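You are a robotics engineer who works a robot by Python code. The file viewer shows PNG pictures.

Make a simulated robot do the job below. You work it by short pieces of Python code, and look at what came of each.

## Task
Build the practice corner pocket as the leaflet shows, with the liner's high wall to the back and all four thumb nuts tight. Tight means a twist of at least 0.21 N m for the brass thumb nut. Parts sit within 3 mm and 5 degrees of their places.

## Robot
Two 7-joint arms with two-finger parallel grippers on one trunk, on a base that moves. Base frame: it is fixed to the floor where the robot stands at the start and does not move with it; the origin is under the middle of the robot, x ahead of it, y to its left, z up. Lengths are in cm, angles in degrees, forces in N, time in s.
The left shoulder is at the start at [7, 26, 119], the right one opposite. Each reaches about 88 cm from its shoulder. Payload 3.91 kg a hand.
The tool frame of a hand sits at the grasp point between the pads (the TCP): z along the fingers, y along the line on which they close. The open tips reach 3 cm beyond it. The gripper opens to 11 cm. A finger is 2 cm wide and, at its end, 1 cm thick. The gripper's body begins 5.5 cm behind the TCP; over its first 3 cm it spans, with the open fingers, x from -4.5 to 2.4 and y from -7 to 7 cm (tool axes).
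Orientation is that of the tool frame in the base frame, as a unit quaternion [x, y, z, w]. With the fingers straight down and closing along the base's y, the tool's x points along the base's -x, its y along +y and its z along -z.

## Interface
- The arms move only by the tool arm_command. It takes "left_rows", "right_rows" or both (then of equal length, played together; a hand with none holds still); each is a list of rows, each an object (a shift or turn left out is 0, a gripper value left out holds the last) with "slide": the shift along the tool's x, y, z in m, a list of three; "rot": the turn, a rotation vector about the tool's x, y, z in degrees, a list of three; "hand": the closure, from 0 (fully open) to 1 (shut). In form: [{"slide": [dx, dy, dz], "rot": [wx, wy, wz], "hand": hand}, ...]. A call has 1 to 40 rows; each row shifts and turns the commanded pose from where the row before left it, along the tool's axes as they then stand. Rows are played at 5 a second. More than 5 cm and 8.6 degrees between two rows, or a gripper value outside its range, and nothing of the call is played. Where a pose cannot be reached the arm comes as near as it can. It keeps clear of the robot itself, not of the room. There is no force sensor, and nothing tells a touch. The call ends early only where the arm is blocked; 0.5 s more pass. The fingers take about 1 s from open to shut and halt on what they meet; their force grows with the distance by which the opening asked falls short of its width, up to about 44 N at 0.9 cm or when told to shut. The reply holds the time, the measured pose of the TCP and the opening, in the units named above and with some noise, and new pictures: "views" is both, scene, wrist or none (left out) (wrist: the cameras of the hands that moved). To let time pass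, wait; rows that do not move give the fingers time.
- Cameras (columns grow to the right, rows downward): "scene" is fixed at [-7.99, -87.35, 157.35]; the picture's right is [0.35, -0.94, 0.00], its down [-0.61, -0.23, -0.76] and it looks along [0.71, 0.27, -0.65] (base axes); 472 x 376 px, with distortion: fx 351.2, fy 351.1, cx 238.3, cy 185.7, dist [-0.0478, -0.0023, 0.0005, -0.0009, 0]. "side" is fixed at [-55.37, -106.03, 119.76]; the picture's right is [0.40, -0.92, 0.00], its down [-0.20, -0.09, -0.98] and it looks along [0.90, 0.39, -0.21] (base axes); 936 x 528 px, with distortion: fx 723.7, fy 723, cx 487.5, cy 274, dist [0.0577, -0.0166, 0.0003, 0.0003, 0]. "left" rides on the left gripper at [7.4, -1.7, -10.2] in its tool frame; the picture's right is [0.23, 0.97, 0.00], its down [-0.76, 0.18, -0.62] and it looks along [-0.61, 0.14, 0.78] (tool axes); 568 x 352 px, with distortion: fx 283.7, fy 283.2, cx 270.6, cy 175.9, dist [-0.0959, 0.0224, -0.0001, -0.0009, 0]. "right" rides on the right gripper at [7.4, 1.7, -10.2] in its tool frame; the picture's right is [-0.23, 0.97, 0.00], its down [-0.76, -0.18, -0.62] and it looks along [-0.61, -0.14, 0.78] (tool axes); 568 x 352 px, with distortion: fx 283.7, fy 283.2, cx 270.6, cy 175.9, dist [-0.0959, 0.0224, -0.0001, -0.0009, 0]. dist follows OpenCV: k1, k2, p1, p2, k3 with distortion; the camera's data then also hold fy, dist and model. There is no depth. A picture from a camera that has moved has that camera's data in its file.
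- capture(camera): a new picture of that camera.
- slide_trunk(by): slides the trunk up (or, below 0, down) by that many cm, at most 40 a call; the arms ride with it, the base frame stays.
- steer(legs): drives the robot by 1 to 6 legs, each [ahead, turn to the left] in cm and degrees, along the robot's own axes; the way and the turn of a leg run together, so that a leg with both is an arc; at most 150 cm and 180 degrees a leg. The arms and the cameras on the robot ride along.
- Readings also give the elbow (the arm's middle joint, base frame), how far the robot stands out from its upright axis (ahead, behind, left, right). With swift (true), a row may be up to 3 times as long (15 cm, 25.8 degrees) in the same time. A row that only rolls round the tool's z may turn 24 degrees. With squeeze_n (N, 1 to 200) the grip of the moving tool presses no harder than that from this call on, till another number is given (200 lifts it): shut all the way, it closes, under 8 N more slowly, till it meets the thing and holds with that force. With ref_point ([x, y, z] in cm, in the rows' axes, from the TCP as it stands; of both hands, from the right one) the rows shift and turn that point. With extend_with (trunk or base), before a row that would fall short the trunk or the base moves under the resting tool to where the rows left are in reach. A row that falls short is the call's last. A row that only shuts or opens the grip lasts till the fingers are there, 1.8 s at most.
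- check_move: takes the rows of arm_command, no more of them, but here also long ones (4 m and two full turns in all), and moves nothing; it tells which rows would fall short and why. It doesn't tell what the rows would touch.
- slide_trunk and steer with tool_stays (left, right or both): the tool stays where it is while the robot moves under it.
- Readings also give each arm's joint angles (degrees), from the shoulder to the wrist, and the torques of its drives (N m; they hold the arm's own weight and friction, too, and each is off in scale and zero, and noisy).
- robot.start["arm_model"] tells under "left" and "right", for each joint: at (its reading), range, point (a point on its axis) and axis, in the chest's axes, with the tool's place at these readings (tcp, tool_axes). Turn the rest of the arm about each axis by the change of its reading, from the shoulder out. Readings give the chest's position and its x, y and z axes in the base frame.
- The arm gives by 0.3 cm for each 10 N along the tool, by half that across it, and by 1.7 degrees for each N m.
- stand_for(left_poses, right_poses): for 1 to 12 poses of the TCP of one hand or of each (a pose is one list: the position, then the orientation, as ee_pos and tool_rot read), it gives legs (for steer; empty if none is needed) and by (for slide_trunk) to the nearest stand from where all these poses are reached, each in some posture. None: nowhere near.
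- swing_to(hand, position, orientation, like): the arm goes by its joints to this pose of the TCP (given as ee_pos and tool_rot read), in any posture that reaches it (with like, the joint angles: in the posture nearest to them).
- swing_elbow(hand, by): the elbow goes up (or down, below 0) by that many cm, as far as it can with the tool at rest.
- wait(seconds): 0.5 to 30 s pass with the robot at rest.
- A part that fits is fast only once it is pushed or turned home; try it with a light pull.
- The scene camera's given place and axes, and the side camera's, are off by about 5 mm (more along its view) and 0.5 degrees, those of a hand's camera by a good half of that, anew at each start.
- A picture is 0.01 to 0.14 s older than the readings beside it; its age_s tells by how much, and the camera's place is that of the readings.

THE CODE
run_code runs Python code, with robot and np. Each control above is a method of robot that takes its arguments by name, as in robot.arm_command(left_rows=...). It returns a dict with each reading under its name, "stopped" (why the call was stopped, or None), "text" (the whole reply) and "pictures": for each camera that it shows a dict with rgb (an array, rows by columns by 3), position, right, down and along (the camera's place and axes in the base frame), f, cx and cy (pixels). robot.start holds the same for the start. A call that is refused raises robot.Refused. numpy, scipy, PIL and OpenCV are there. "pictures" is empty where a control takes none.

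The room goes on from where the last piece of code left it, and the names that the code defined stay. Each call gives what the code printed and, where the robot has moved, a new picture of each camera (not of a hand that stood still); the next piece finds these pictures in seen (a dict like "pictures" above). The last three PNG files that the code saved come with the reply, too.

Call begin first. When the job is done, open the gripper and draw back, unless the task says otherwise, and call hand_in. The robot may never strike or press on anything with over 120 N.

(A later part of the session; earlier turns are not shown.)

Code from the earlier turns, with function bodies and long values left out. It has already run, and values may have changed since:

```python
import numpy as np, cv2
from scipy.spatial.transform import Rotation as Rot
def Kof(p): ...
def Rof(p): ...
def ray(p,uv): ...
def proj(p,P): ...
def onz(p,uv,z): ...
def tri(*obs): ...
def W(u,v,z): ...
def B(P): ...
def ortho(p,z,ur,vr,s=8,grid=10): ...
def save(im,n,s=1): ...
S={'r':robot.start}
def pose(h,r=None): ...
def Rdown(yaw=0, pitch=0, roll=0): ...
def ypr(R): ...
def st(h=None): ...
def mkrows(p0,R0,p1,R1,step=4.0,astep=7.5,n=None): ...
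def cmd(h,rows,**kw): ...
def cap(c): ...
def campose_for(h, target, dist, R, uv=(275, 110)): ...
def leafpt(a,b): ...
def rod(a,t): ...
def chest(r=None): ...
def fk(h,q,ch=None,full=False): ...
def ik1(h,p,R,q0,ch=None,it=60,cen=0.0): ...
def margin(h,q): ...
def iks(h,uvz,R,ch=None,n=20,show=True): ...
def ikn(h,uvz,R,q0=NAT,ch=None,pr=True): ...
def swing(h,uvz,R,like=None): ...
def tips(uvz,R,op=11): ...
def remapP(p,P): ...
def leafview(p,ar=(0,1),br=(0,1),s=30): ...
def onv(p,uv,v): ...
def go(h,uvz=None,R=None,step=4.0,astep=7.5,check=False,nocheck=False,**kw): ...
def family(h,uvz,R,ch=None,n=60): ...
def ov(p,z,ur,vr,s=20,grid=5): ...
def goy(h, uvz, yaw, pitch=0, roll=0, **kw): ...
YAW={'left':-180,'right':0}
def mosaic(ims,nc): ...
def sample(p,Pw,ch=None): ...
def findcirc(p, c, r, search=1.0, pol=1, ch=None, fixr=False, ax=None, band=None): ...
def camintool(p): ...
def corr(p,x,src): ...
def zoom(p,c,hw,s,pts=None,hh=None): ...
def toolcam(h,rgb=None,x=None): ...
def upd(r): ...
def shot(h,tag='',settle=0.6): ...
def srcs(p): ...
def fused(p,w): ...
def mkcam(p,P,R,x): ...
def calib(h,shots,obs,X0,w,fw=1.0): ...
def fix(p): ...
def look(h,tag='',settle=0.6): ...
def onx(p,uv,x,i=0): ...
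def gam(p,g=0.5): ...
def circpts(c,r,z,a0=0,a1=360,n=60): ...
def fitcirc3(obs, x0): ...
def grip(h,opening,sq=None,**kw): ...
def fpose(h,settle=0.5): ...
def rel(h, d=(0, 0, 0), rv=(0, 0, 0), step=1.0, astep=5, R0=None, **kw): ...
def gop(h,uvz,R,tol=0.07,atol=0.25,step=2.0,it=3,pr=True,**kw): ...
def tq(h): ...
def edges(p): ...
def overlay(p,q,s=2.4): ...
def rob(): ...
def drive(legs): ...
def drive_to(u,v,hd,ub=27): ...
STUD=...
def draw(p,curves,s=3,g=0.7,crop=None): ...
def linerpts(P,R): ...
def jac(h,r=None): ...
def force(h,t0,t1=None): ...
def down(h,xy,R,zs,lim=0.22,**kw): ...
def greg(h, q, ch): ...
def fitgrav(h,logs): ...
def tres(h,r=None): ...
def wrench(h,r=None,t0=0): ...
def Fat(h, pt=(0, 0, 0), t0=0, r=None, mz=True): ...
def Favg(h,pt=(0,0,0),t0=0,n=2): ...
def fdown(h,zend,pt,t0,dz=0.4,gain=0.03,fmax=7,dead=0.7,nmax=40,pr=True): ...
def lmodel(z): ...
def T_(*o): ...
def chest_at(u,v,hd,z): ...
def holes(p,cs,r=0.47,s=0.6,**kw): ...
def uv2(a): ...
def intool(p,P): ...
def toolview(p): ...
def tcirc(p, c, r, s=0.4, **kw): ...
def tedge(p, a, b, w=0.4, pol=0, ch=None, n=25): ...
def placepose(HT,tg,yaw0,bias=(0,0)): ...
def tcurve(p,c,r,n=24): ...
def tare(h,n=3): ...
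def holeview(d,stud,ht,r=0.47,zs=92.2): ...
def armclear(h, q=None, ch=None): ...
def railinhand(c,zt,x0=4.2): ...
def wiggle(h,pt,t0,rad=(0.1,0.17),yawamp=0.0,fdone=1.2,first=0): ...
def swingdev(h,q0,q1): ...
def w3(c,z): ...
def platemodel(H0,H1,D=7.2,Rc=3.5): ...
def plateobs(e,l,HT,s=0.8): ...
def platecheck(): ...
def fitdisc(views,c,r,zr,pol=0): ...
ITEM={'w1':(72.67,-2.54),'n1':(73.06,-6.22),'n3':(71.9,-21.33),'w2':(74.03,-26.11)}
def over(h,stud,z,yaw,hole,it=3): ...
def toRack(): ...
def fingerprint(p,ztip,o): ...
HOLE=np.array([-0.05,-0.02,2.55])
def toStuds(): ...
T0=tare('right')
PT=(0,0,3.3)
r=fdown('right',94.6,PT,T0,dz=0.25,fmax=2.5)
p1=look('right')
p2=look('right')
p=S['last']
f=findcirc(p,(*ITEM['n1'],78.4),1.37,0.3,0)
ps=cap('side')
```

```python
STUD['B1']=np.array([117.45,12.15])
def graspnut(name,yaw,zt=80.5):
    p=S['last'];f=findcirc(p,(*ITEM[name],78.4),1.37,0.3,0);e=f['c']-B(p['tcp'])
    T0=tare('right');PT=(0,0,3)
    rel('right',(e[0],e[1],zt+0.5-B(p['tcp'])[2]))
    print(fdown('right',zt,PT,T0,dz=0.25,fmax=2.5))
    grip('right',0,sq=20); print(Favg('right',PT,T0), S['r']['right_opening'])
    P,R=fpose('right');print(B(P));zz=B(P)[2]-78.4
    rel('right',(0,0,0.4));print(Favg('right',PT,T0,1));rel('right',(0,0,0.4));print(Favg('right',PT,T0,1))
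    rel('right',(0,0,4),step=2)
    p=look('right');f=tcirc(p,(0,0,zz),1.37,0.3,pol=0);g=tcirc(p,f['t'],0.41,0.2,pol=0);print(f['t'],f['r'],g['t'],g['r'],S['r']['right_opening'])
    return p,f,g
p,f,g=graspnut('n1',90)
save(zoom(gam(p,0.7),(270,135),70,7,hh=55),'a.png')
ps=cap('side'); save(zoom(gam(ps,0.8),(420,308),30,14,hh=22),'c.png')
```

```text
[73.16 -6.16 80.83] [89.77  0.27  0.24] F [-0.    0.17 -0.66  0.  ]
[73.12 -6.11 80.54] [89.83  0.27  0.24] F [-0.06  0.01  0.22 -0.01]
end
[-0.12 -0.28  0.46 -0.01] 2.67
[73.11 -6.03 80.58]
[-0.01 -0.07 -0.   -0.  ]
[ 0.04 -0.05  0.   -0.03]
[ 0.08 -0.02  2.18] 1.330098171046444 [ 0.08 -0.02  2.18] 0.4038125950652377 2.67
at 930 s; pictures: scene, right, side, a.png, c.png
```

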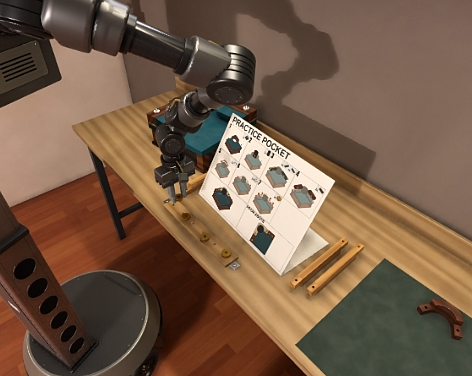

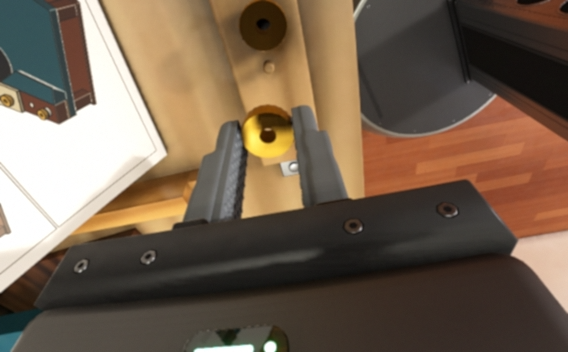

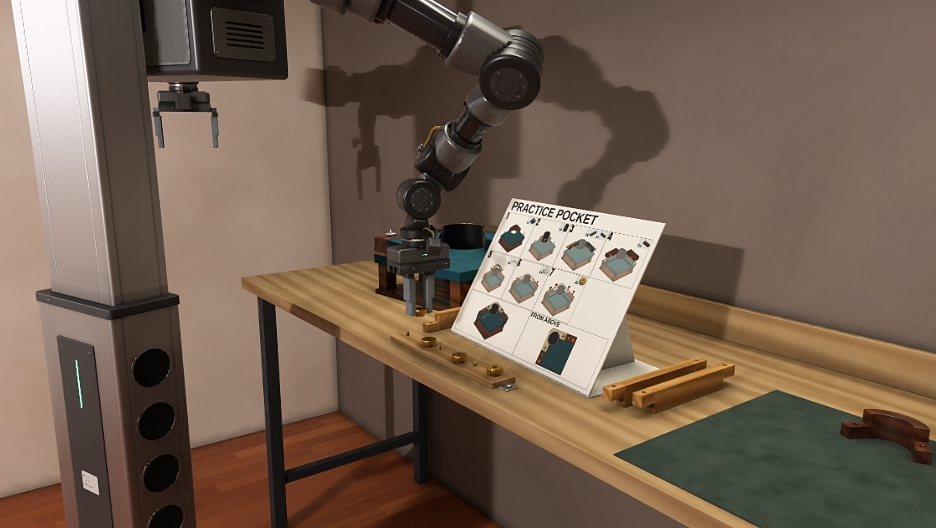

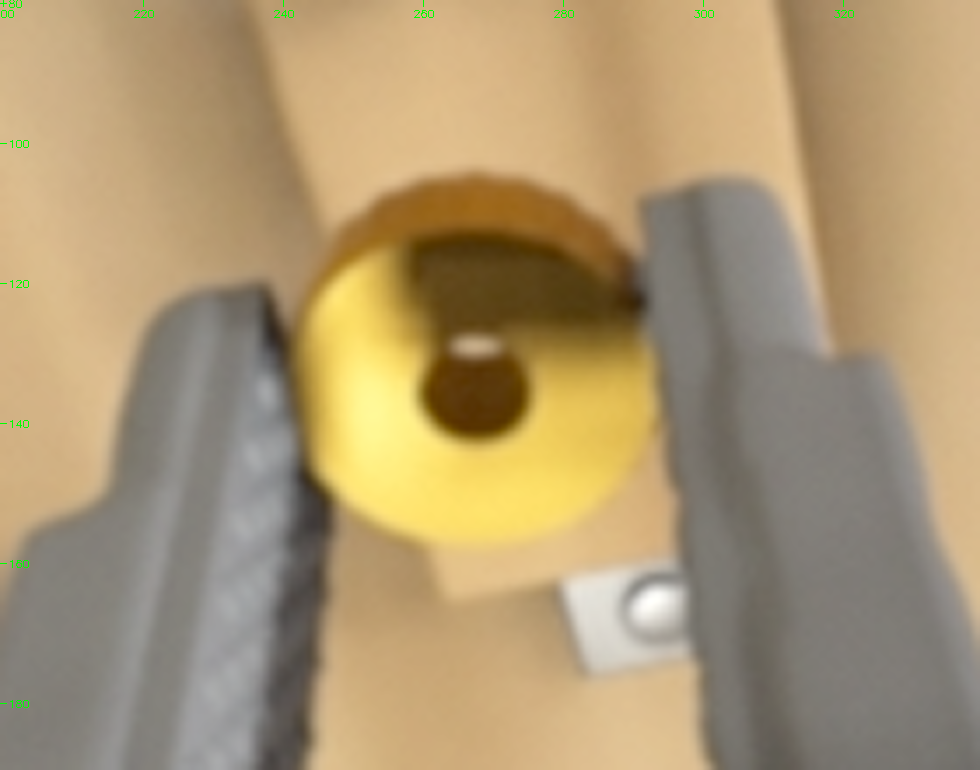

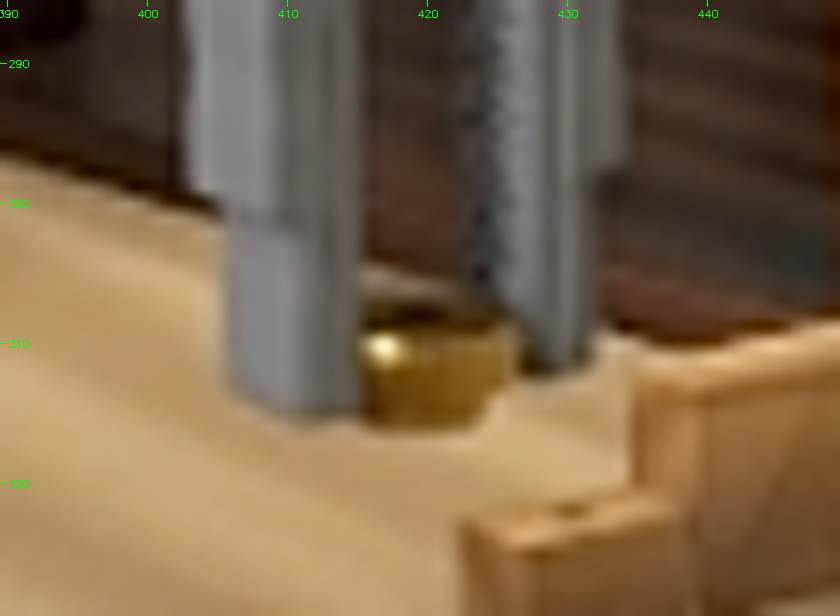

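```python
HOLE=np.array([0.08,-0.02,2.18])
goy('right',(73,2,95),90);goy('right',(74,15,100),120);drive([[22,0]]);st('right')
goy('right',(*STUD['L1'],100.5),200);st('right');p1=look('right')
goy('right',(*STUD['L1'],100.5),340);st('right');p2=look('right')
for p in (p1,p2): print(findcirc(p,(*STUD['L1'],92.1),0.32,0.2,0),findcirc(p,(*STUD['L1'],90.87),1.2,0.2,0))
save(np.hstack([zoom(gam(p,0.7),(270,110),50,6) for p in (p1,p2)]),'a.png')
```

```text
off by 0.72 cm 0.3 deg 
robot (array([55.54, 20.96]), np.float64(19.33986656170654))
right uvz [94.96 22.9  99.78] ypr [119.97  -0.    -0.16] open 2.67 q [77.8, 14.4, -111.9, 114.0, -71.6, -21.0, 87.9] elb [107.38   4.48 133.88]
right uvz [ 89.84  33.16 100.55] ypr [-159.83    0.23    0.02] open 2.67 q [82.9, -5.5, -117.0, 104.4, -65.9, -13.1, 18.0] elb [103.81  16.9  137.13]
right uvz [ 89.41  32.84 100.47] ypr [-19.77   0.06   0.15] open 2.66 q [87.6, -8.2, -123.0, 106.5, -59.0, -11.3, -118.5] elb [103.09  18.43 139.55]
{'c': array([89.66, 33.02, 92.1 ]), 'r': np.float64(0.301847470910136), 'uv': array([269.88,  91.25]), 'res': 0.015191279194106677, 'n': 48} {'c': array([89.65, 33.06, 90.87]), 'r': np.float64(1.2113156966150476), 'uv': array([269.28,  84.95]), 'res': 0.010679939349690803, 'n': 48}
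{'c': array([89.75, 32.94, 92.1 ]), 'r': np.float64(0.27809573047070896), 'uv': array([271.16,  93.12]), 'res': 0.013670921247743606, 'n': 48} {'c': array([89.81, 32.95, 90.87]), 'r': np.float64(1.2102537491876273), 'uv': array([271.7 ,  87.25]), 'res': 0.010065551980958931, 'n': 48}
at 944 s; pictures: scene, right, left, side, a.png
```

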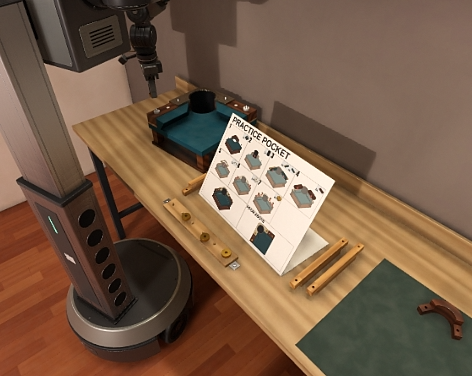

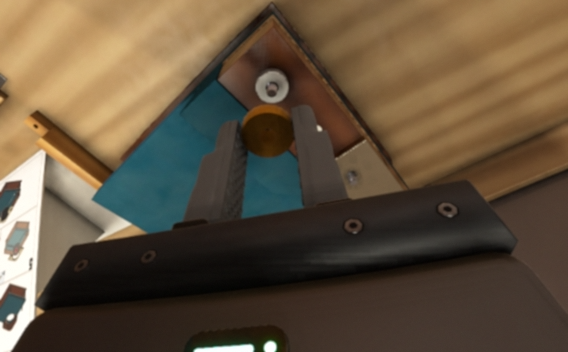

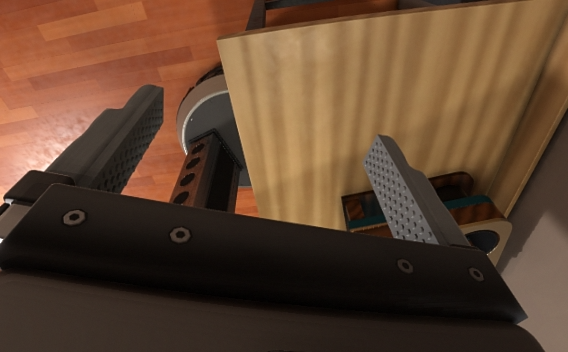

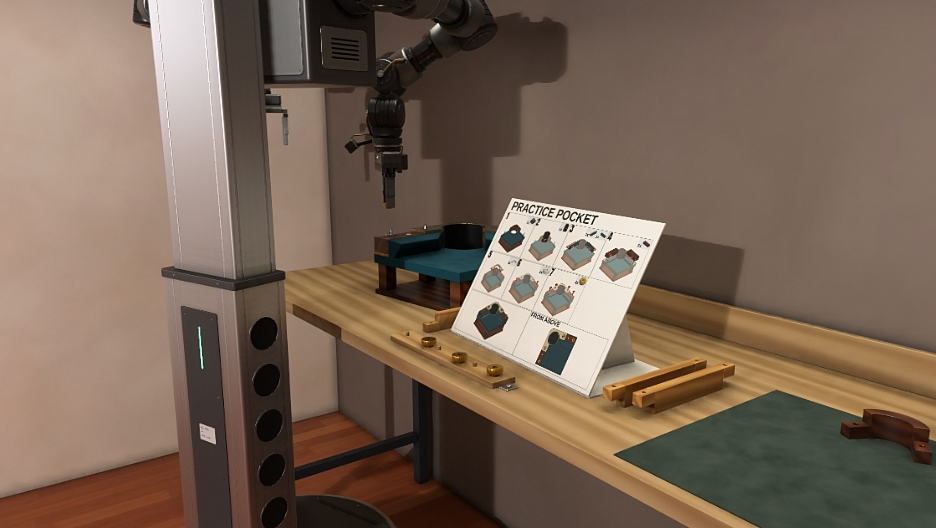

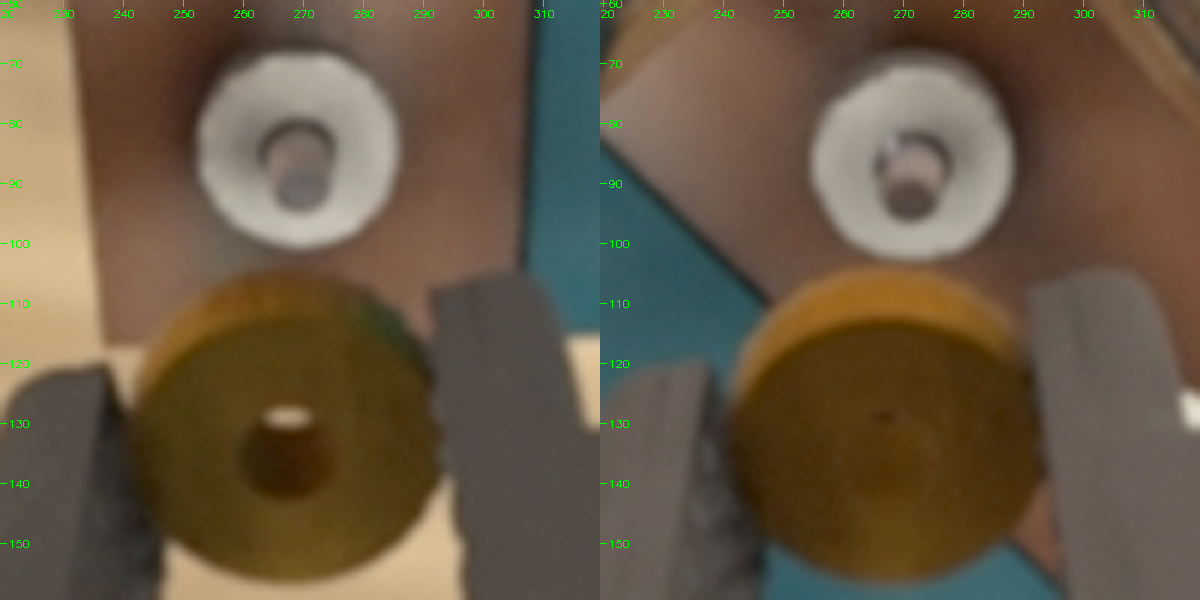

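```python
STUD['L1']=np.array([89.70,33.01])
over('right',STUD['L1'],96.3,340,HOLE,it=4)
T0=tare('right',4);PT=(0,0,3.5)
r=fdown('right',94.3,PT,T0,dz=0.15,fmax=2.5);print(r)
p=look('right');print(B(p['tcp']));save(zoom(gam(p,0.6),(270,125),70,7,hh=55),'a.png')
ps=cap('side'); save(zoom(gam(ps,0.7),(392,228),30,14,hh=22),'b.png')
```

```text
gop right [89.83 32.99 96.17] [-19.95   0.11   0.06] err [-0.05  0.01  0.13] 4
[89.75 32.97 96.14] [-19.93   0.1    0.05] F [ 0.11  0.02 -0.19 -0.04]
[89.63 32.99 95.91] [-19.93   0.16   0.2 ] F [-0.02  0.07  0.08 -0.02]
[89.58 33.01 95.85] [-19.93   0.1    0.05] F [ 0.08  0.05 -0.6   0.  ]
[89.63 33.04 95.56] [-19.77   0.1    0.05] F [-0.07  0.11  0.1   0.  ]
[89.65 33.06 95.5 ] [-20.03   0.06   0.15] F [ 0.12 -0.46 -0.17  0.02]
[89.62 33.07 95.51] [-20.03   0.16   0.2 ] F [1.27 0.47 3.29 0.01]
contact
[89.66 33.08 95.53]
at 958 s; pictures: scene, right, side, a.png, b.png
```

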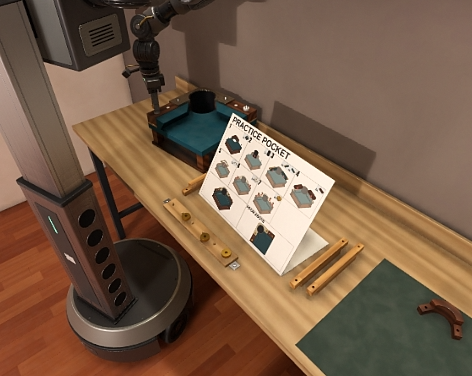

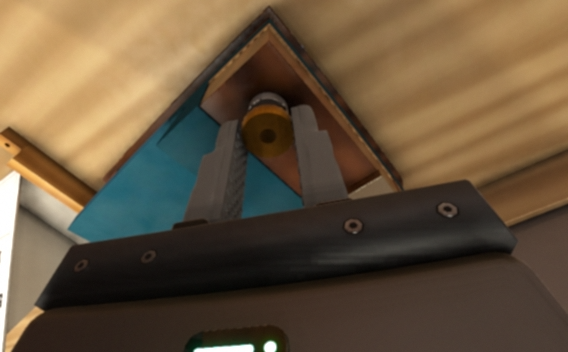

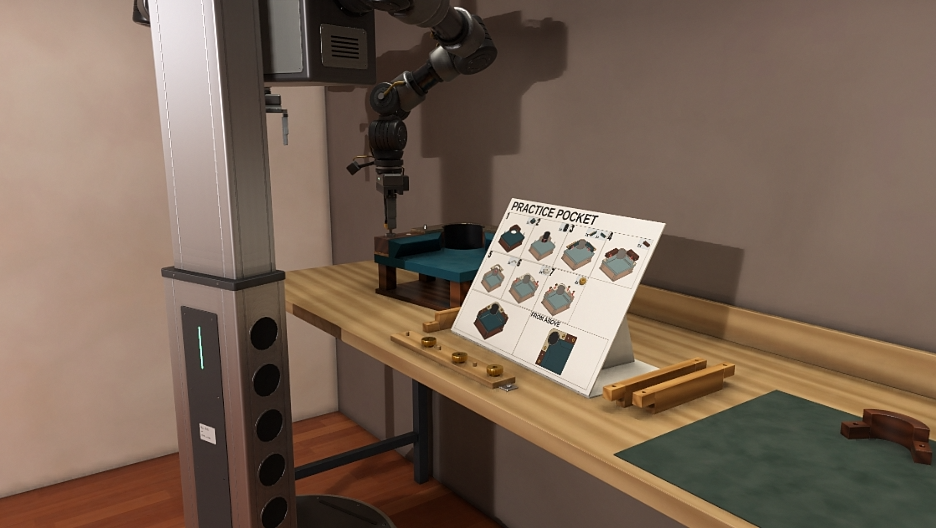

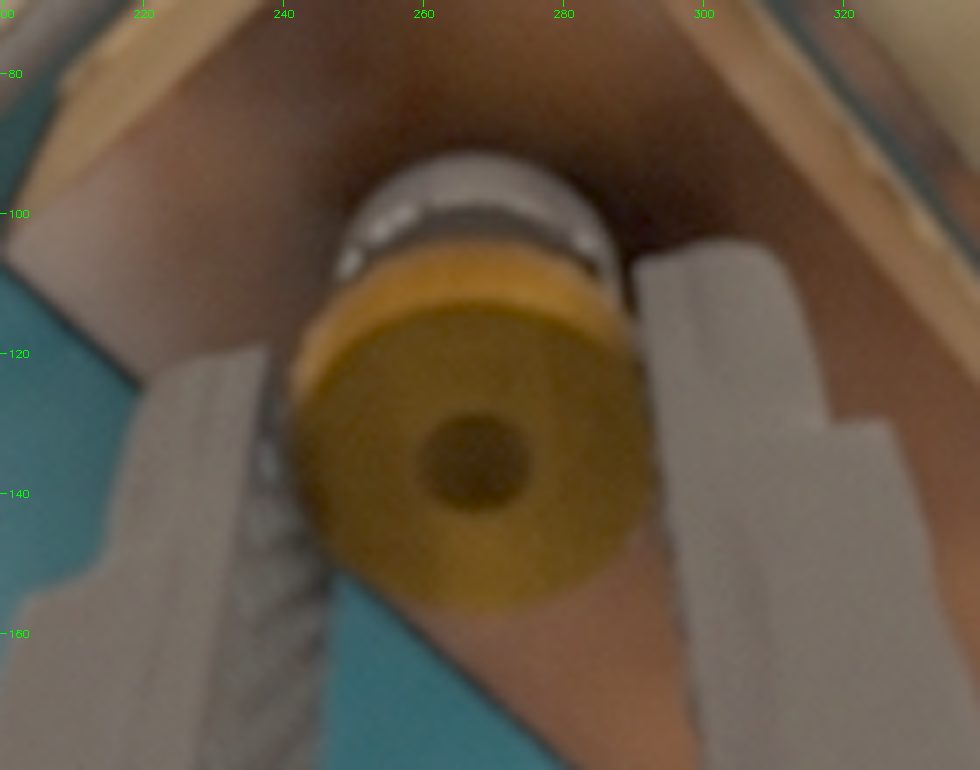

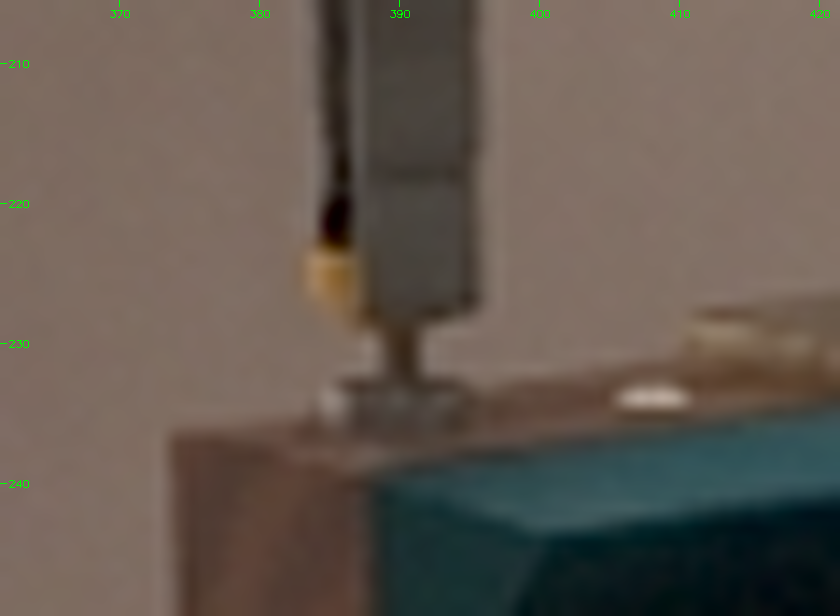

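```python
def zfk(h): return (pose(h)[0]+fk(h,S['r'][h+'_joint angles'])[0])/2
LOG=[]
def servo(h,n,dyaw,T0,hole,fz=3.0,pitch=0.0,gl=0.02,gz=0.02,mzmax=0.25,pr=True,nav=1):
    # turn about the nut's axis by dyaw per step (negative = clockwise), yield sideways, keep a light push
    PT=(hole[0],hole[1],3.3);F=Favg(h,PT,T0,1)
    for i in range(n):
        nl=np.linalg.norm(F[:2]);d=F[:2]/nl*min(0.08,gl*nl) if nl>0.5 else np.zeros(2)
        dz=float(np.clip(gz*(F[2]-fz),-0.12,0.12))+pitch*dyaw/360
        P,R=pose(h);hv=np.array([hole[0],hole[1],0.]);R1=Rot.from_euler('z',dyaw,degrees=True).as_matrix()@R
        m=max(1,int(np.ceil(abs(dyaw)/8)))
        r=cmd(h,mkrows(P,R,P+W(d[0],d[1],dz)+R@hv-R1@hv,R1,n=m));YAW[h]+=dyaw
        F=Favg(h,PT,T0,nav);Q=zfk(h);LOG.append((YAW[h],*B(Q),*F))
        if pr: print('%.0f'%YAW[h],B(Q),np.round(ypr(pose(h)[1]),1),'F',F,'j7 %.0f'%S['r'][h+'_joint angles'][6])
        if r['stopped']: print(r['stopped']);return 'stopped'
        if F[3]>mzmax: return 'torque'
        if nl>12 or abs(F[2])>20: return 'force'
    return 'done'
servo('right',4,0,T0,HOLE)
servo('right',9,-10,T0,HOLE)
ps=cap('side'); save(zoom(gam(ps,0.7),(392,228),30,14,hh=22),'b.png')
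```

```text
340 [89.64 33.04 95.5 ] [-19.9   0.1   0.2] F [ 0.1  -0.86  2.82 -0.02] j7 -126
340 [89.64 33.06 95.5 ] [-19.9   0.    0.3] F [-0.91  0.08  2.59  0.03] j7 -126
340 [89.65 33.08 95.5 ] [-20.    0.2   0.1] F [-0.   -0.21  1.15  0.  ] j7 -126
340 [89.65 33.08 95.5 ] [-20.    0.2   0.1] F [ 1.31  0.46  2.84 -0.02] j7 -126
330 [89.62 33.04 95.51] [-30.1  -0.2   0.4] F [ 0.68  0.98  6.15 -0.01] j7 -117
320 [89.71 32.94 95.3 ] [-40.2   0.1   0.1] F [ 1.92 -2.01  1.32 -0.05] j7 -107
310 [89.72 32.92 95.36] [-50.1   0.1  -0.1] F [ 0.14 -0.31  1.1  -0.03] j7 -98
300 [89.63 32.78 95.28] [-59.9  -0.1  -0.2] F [ 0.06  0.03 -0.22  0.01] j7 -89
290 [89.63 32.83 95.12] [-69.8  -0.1  -0.2] F [ 0.04  0.03 -0.61 -0.01] j7 -80
280 [89.66 32.83 95.01] [-80.1  -0.2  -0.1] F [-0.15 -0.68  0.34  0.01] j7 -70
270 [89.64 32.87 95.03] [-90.2   0.   -0.2] F [-0.32 -1.07  0.31 -0.04] j7 -61
260 [89.63 32.83 94.88] [-100.1   -0.3   -0. ] F [-1.99  0.46 -0.37 -0.03] j7 -52
250 [89.62 32.8  94.87] [-110.1   -0.3   -0.4] F [-2.82  0.64  0.76 -0.03] j7 -42
at 974 s; pictures: scene, right, side, b.png
```

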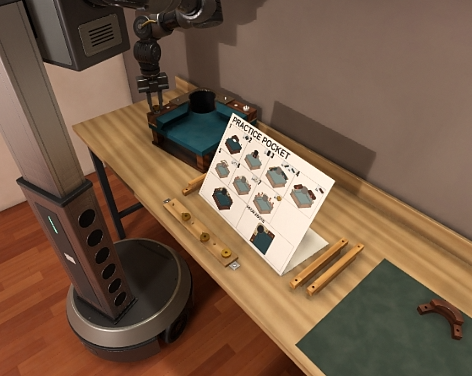

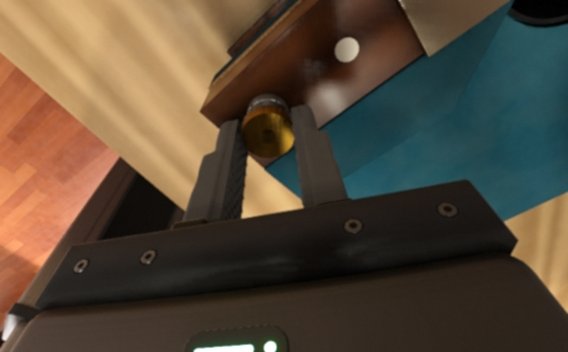

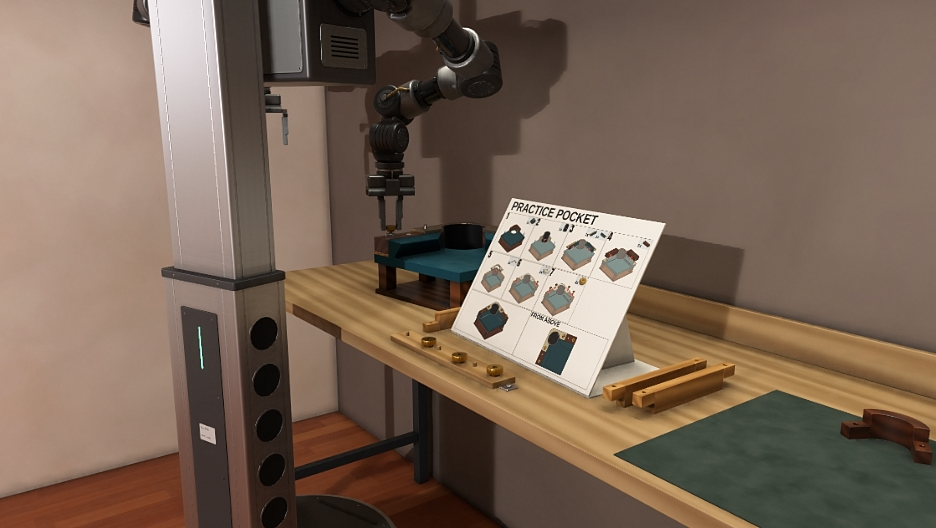

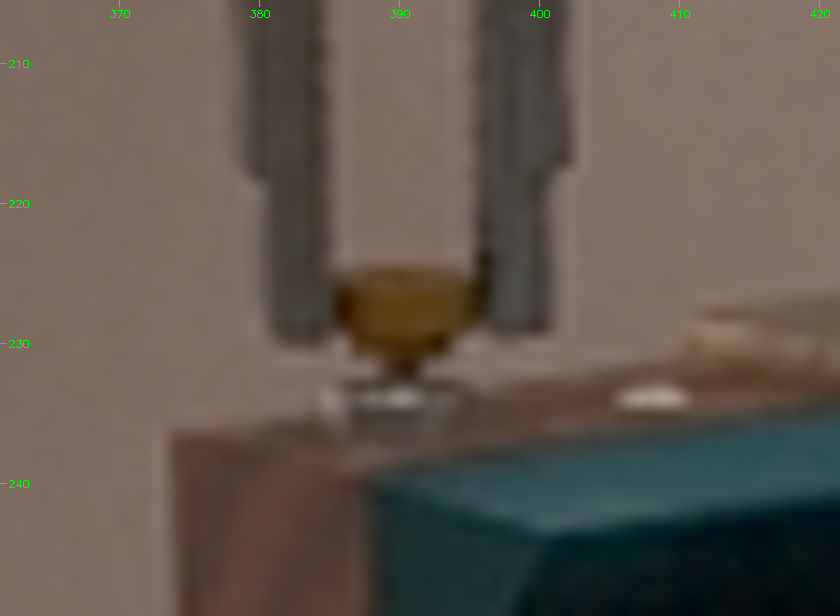

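```python
servo('right',7,0,T0,HOLE)
ps=cap('side'); save(zoom(gam(ps,0.7),(392,228),30,14,hh=22),'b.png')
```

```text
250 [89.6  32.83 94.86] [-110.1   -0.2   -0.2] F [-1.28 -0.72  4.04 -0.01] j7 -42
250 [89.62 32.82 94.85] [-110.1   -0.2   -0.2] F [-0.54 -0.57  0.1  -0.05] j7 -42
250 [89.62 32.81 94.86] [-110.1   -0.2   -0.2] F [ 0.02 -1.33  3.54 -0.02] j7 -42
250 [89.63 32.79 94.9 ] [-110.    -0.3   -0.2] F [1.2  1.4  0.54 0.05] j7 -42
250 [89.65 32.93 94.85] [-110.    -0.3   -0.2] F [ 1.01 -0.37  3.97 -0.  ] j7 -42
250 [89.65 32.94 94.85] [-110.    -0.3   -0.2] F [ 0.75 -0.38  3.69 -0.01] j7 -42
250 [89.65 32.94 94.85] [-110.    -0.3   -0.2] F [ 0.78 -0.52  4.07  0.  ] j7 -42
at 981 s; pictures: scene, side, b.png
```

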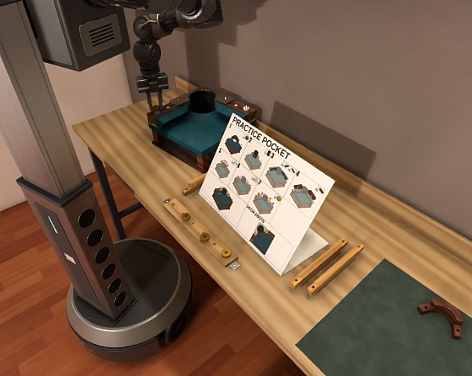

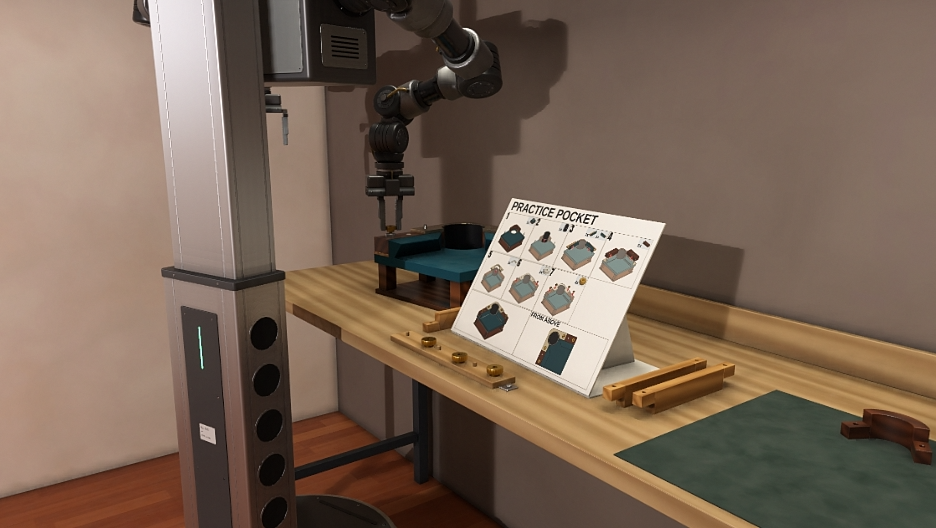

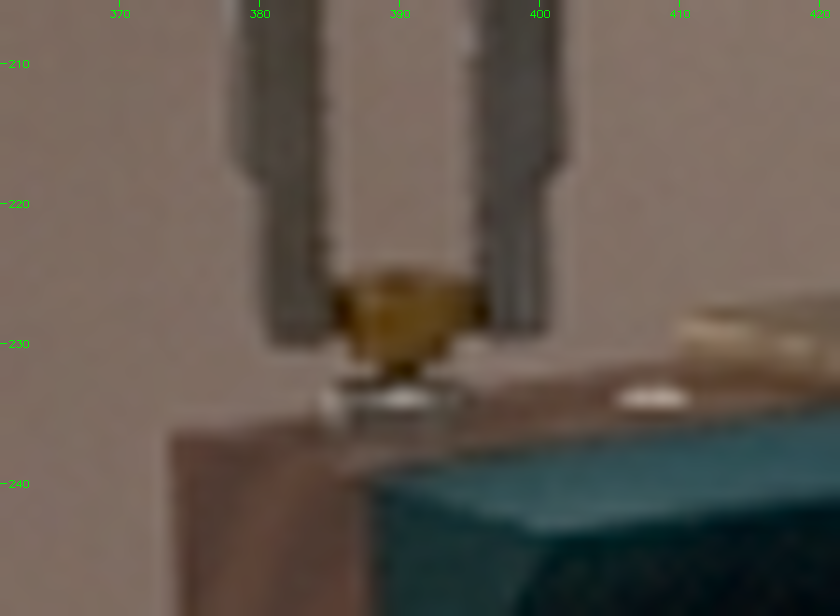

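```python
print(servo('right',12,-15,T0,HOLE))
ps=cap('side'); save(zoom(gam(ps,0.7),(392,228),30,14,hh=22),'b.png')
```

```text
235 [89.61 32.83 94.87] [-125.    -0.2   -0.1] F [-0.01 -0.33  0.9  -0.04] j7 -26
220 [89.58 32.91 94.85] [-140.1   -0.2   -0.2] F [1.21 0.61 3.71 0.01] j7 -11
205 [89.51 32.97 94.84] [-155.1   -0.2   -0.2] F [-1.71  1.92  0.33 -0.  ] j7 3
190 [89.47 32.96 94.84] [-169.9   -0.1   -0.1] F [-2.25  2.05  1.02  0.  ] j7 18
175 [89.56 32.97 94.86] [175.2  -0.1  -0. ] F [-1.85  1.27  0.41 -0.04] j7 34
160 [89.54 33.02 94.75] [159.7  -0.5  -0.2] F [ 1.38 -0.04  5.96  0.01] j7 49
145 [89.52 33.06 94.8 ] [144.8  -0.1  -0.3] F [0.97 0.82 3.81 0.08] j7 64
130 [89.58 33.06 94.86] [129.9  -0.2  -0.3] F [-0.39 -0.26  3.68  0.05] j7 78
115 [89.62 33.1  94.88] [114.9  -0.3  -0.3] F [ 1.27  1.86  1.31 -0.  ] j7 94
100 [89.63 33.11 94.78] [99.9 -0.3 -0.2] F [ 1.28 -0.97  4.28  0.02] j7 109
85 [89.71 33.1  94.77] [84.8 -0.4 -0.2] F [0.08 0.86 3.51 0.  ] j7 123
70 [89.71 33.14 94.73] [69.7 -0.2 -0.3] F [1.48 1.84 1.21 0.01] j7 139
done
at 996 s; pictures: scene, right, side, b.png
```

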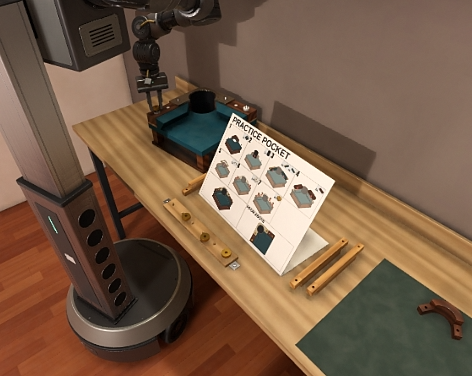

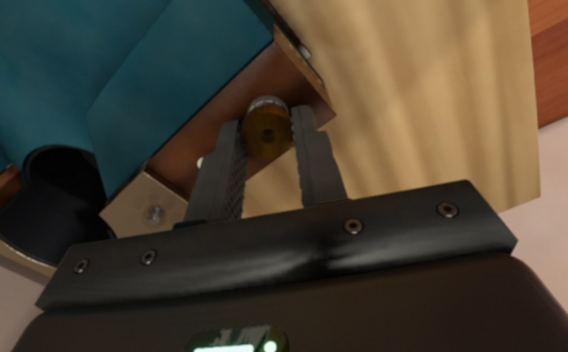

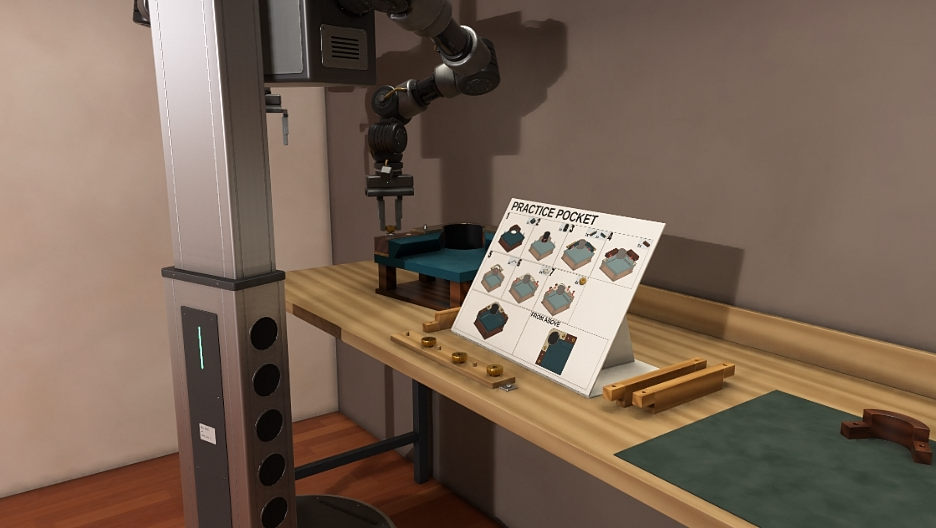

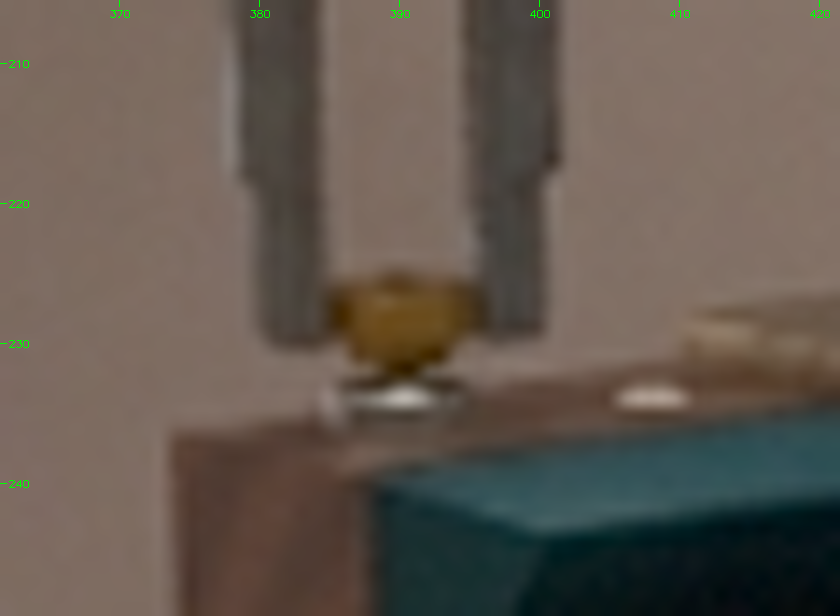

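```python
PT=(0.08,-0.02,3.3)
for dz in (0.1,0.1,0.08):
    rel('right',(0,0,dz));F=Favg('right',PT,T0,2);print(B(zfk('right')),F)
    if F[2]<-3: break
```

```text
[89.71 33.14 94.73] [ 2.09  1.69  0.92 -0.  ]
[89.71 33.14 94.73] [ 1.76  2.02 -1.9  -0.01]
[89.65 33.16 94.75] [ 1.74 -2.   -4.46 -0.01]
at 1001 s; pictures: scene, side
```

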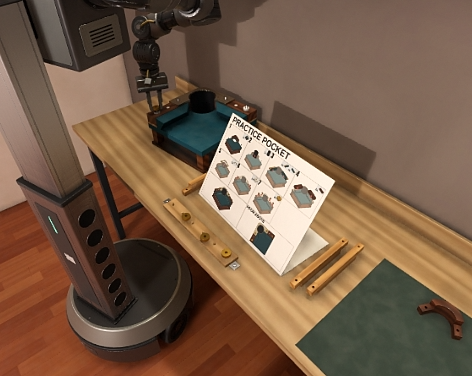

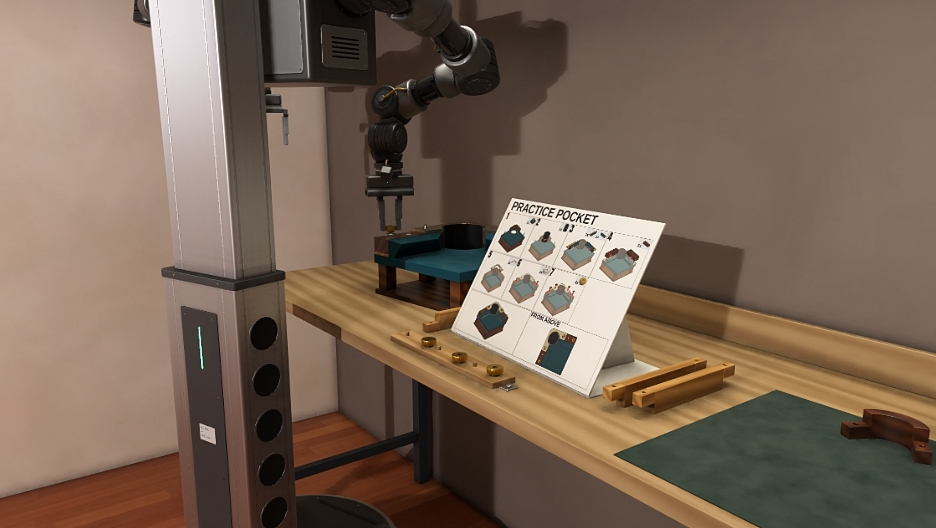

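```python
def windback(h,c,z,yaw,op=3.9):
    grip(h,op)
    d=yaw-YAW[h];n=int(np.ceil(abs(d)/20))
    if n:
        # tool z points down, so +yaw is a negative turn about tool z
        cmd(h,[{'rot':[0,0,-d/n]}]*n);YAW[h]=yaw
    gop(h,(c[0],c[1],z),Rdown(yaw),it=3,tol=0.05)
rel('right',(0,0,-0.18))
CEN={'L1':np.array([89.63,32.98])}
windback('right',CEN['L1'],94.7,360)
p=S['last'];f=tcirc(p,(0,0,2.15),1.35,0.3,pol=0);print(f)
T0=tare('right');grip('right',0,sq=8);print(Favg('right',(0,0,3),T0),S['r']['right_opening'])
print(servo('right',15,-20,T0,(0,0),fz=1.0,pitch=0.15,mzmax=0.12))
ps=cap('side'); save(zoom(gam(ps,0.7),(392,228),30,14,hh=22),'b.png')
```

```text
gop right [89.59 32.94 94.6 ] [-0.25 -0.31 -0.28] err [0.04 0.04 0.1 ] 3
{'c': array([0.17, 0.26, 2.15]), 'r': np.float64(1.3310906616185132), 'uv': array([269.66, 132.51]), 'res': 0.051293714202899965, 'n': 48, 't': array([0.27, 0.15, 2.15])}
[-0.63  0.36  1.15 -0.01] 2.7
340 [89.55 32.99 94.55] [-20.  -0.   0.] F [-0.05  3.01  0.67 -0.03] j7 -128
320 [89.58 33.05 94.57] [-40.2   0.3   0. ] F [-0.75  3.15 -2.58  0.03] j7 -109
300 [89.59 33.15 94.52] [-60.2   0.3  -0. ] F [1.29 0.85 3.49 0.  ] j7 -90
280 [89.53 33.24 94.58] [-80.    0.3   0.2] F [ 2.68  0.63  1.31 -0.03] j7 -72
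260 [89.68 33.17 94.56] [-100.3    0.2    0.1] F [2.77 3.2  0.65 0.02] j7 -52
240 [89.73 33.15 94.55] [-120.4    0.4   -0.1] F [3.13 2.52 0.89 0.03] j7 -32
220 [89.74 33.18 94.54] [-140.2    0.2    0.2] F [3.25 0.02 1.01 0.02] j7 -12
200 [89.77 33.09 94.48] [-160.4    0.5    0. ] F [ 2.89 -2.07  2.07 -0.  ] j7 8
180 [89.85 33.03 94.53] [179.8   0.4   0.3] F [ 2.14 -3.89  2.18  0.01] j7 28
160 [89.91 32.94 94.53] [159.8   0.5   0.5] F [ 1.59 -4.12  1.84  0.  ] j7 46
140 [89.77 32.96 94.52] [139.8   0.4   0.4] F [ 0.88 -2.44  1.6   0.03] j7 66
120 [89.73 32.84 94.52] [120.    0.7   0.5] F [-1.63 -3.43  2.48  0.06] j7 86
100 [89.69 32.9  94.41] [99.9  0.7  0.6] F [-3.06 -2.59  1.3   0.01] j7 107
80 [89.71 32.84 94.45] [79.7  1.   0.5] F [-3.71  0.81 -2.68  0.02] j7 127
60 [89.61 32.87 94.45] [59.7  0.9  0.6] F [-2.51 -0.44 -1.14 -0.01] j7 146
done
at 1036 s; pictures: scene, right, side, b.png
```

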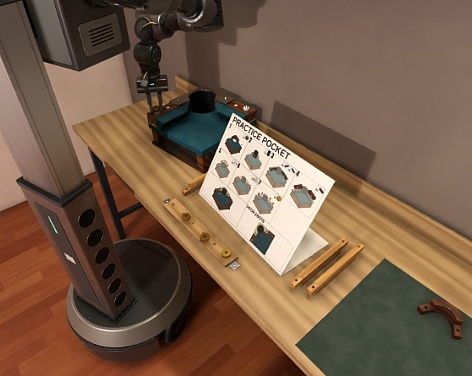

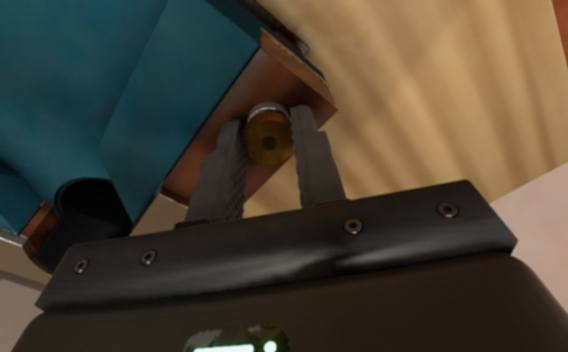

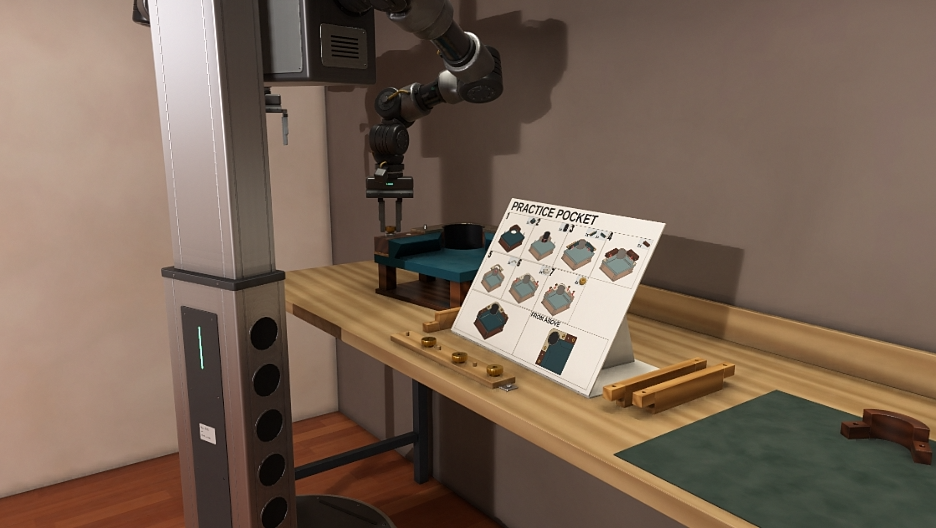

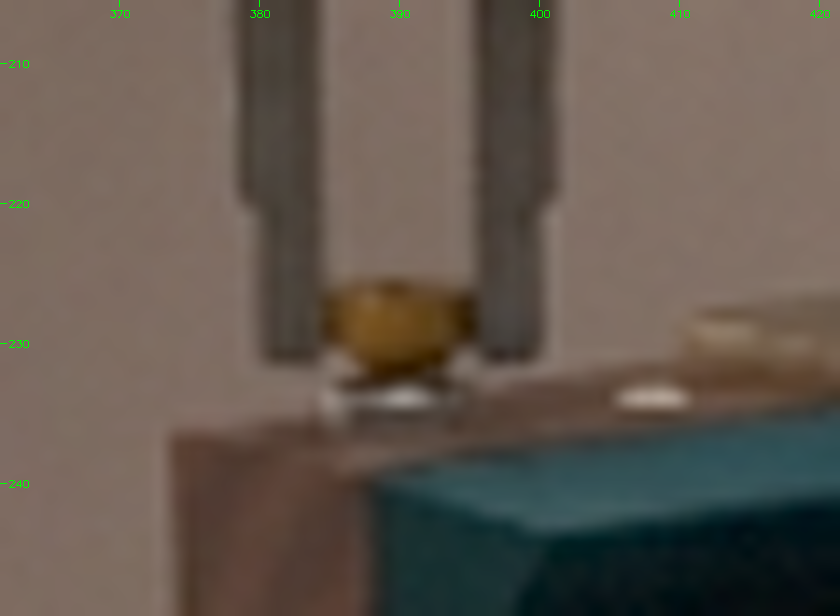

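```python
def servo(h,n,dyaw,T0,hole,fz=3.0,pitch=0.0,gl=0.025,gz=0.02,mzmax=0.25,pr=True,nav=1):
    # turn about the tool's z through the nut (negative dyaw = clockwise), yield sideways, keep a light push
    PT=(hole[0],hole[1],3.0);F=Favg(h,PT,T0,1)
    for i in range(n):
        nl=np.linalg.norm(F[:2]);d=F[:2]/nl*min(0.08,gl*nl) if nl>0.5 else np.zeros(2)
        dz=float(np.clip(gz*(F[2]-fz),-0.12,0.12))+pitch*dyaw/360
        P,R=pose(h);hv=np.array([hole[0],hole[1],0.]);R1=R@Rot.from_euler('z',-dyaw,degrees=True).as_matrix()
        m=max(1,int(np.ceil(abs(dyaw)/8)))
        r=cmd(h,mkrows(P,R,P+W(d[0],d[1],dz)+R@hv-R1@hv,R1,n=m));YAW[h]+=dyaw
        F=Favg(h,PT,T0,nav)
        if F[3]>mzmax and nav==1: F=(F+2*Favg(h,PT,T0,2))/3
        Q=zfk(h);LOG.append((YAW[h],*B(Q),*F))
        if pr: print('%.0f'%YAW[h],B(Q),np.round(ypr(pose(h)[1]),1),'F',F,'j7 %.0f'%S['r'][h+'_joint angles'][6])
        if r['stopped']: print(r['stopped']);return 'stopped'
        if F[3]>mzmax: return 'torque'
        if np.linalg.norm(F[:2])>12 or abs(F[2])>20: return 'force'
    return 'done'
CEN['L1']=np.array([89.71,33.02])
for k in range(2):
    windback('right',CEN['L1'],94.5,360)
    T0=tare('right');grip('right',0,sq=8);print(Favg('right',(0,0,3),T0),S['r']['right_opening'])
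    r=servo('right',15,-20,T0,(0,0),fz=1.0,pitch=0.15,mzmax=0.1);print(r)
    if r!='done': break
ps=cap('side'); save(zoom(gam(ps,0.7),(392,228),30,14,hh=22),'b.png')
```

```text
gop right [89.73 33.02 94.37] [-0.07  0.06 -0.06] err [-0.02  0.    0.13] 3
[-0.53 -1.22 -2.9   0.  ] 2.7
340 [89.8  32.9  94.32] [-20.1  -0.1  -0.2] F [ 1.15 -3.34  0.69  0.03] j7 -128
320 [89.68 32.95 94.26] [-40.1  -0.2  -0.3] F [ 0.81 -2.22 -2.54 -0.04] j7 -110
300 [89.61 32.99 94.27] [-60.1  -0.2  -0.2] F [-0.31 -1.37  0.67 -0.03] j7 -91
280 [89.7  33.01 94.18] [-80.   -0.4  -0.3] F [-1.94  0.49 -0.65 -0.01] j7 -73
260 [89.64 33.02 94.21] [-100.2    0.    -0.3] F [-2.49  0.89  0.64 -0.  ] j7 -54
240 [89.64 32.95 94.28] [-120.1   -0.1   -0.1] F [ 0.36  2.68  2.3  -0.01] j7 -33
220 [89.58 32.91 94.29] [-140.2    0.2   -0.1] F [-0.28 -0.57 -2.73 -0.06] j7 -13
200 [89.61 33.06 94.28] [-160.2    0.1   -0.2] F [-1.69  0.56  2.7   0.01] j7 7
180 [89.6  33.02 94.29] [179.8   0.1  -0.1] F [-0.33 -0.89  3.28  0.01] j7 27
160 [89.61 33.   94.27] [159.8   0.2  -0.3] F [-0.16  2.22  2.92  0.  ] j7 47
140 [89.66 33.07 94.26] [139.9   0.2  -0.1] F [-0.24 -1.11  3.53 -0.  ] j7 67
120 [89.64 33.08 94.21] [120.    0.1   0.2] F [1.35 0.86 2.78 0.03] j7 87
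100 [89.53 33.09 94.18] [99.8  0.2  0.1] F [ 1.92  1.74  0.44 -0.04] j7 107
80 [89.59 33.05 94.21] [79.8 -0.2  0.2] F [1.9  1.65 0.66 0.02] j7 127
60 [89.59 33.05 94.1 ] [59.7 -0.1  0.1] F [ 0.09 -0.34 -0.12  0.01] j7 146
done
gop right [89.75 33.04 94.49] [0.12 0.05 0.19] err [-0.04 -0.02  0.01] 3
[-0.13  0.57  0.24 -0.03] 2.73
340 [89.91 32.85 94.57] [-20.   -0.2  -0.1] F [-2.36  0.59  0.09 -0.07] j7 -128
320 [89.74 32.92 94.52] [-40.1  -0.2  -0.1] F [1.25 1.4  0.13 0.02] j7 -109
300 [89.73 32.87 94.45] [-60.2  -0.2  -0.1] F [-0.56  0.64  2.61  0.02] j7 -90
280 [89.7  32.82 94.41] [-80.   -0.1  -0.2] F [-1.51  1.25 -0.13 -0.04] j7 -72
260 [89.72 32.83 94.42] [-100.3    0.1   -0.2] F [-1.54 -1.85 -0.37  0.04] j7 -53
240 [89.72 32.93 94.41] [-120.1    0.2   -0.2] F [-1.43 -2.44 -0.28  0.03] j7 -33
220 [89.66 32.88 94.39] [-140.2    0.2   -0.1] F [ 1.51  1.48 -0.01 -0.06] j7 -12
200 [89.58 33.01 94.43] [-160.2   -0.     0.3] F [0.01 0.18 2.89 0.09] j7 8
180 [89.59 33.   94.42] [179.8   0.3   0.3] F [-1.83  1.9  -0.61 -0.02] j7 28
160 [89.62 33.04 94.39] [160.    0.2   0.2] F [-0.63 -0.19  0.08  0.01] j7 47
140 [89.7  33.06 94.4 ] [139.8   0.2   0.1] F [-1.39  0.12  2.65  0.06] j7 67
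120 [89.69 33.07 94.39] [119.6  -0.2   0.2] F [ 2.03  1.48  0.1  -0.05] j7 88
100 [89.64 33.08 94.38] [99.6 -0.2  0.1] F [ 1.31 -0.66  2.62 -0.  ] j7 108
80 [89.75 33.06 94.31] [79.9 -0.1  0.2] F [ 2.04  1.82  0.25 -0.08] j7 128
60 [89.7  33.03 94.38] [60.1 -0.1  0.1] F [ 0.77 -1.    0.49 -0.  ] j7 146
done
at 1105 s; pictures: scene, side, b.png
```

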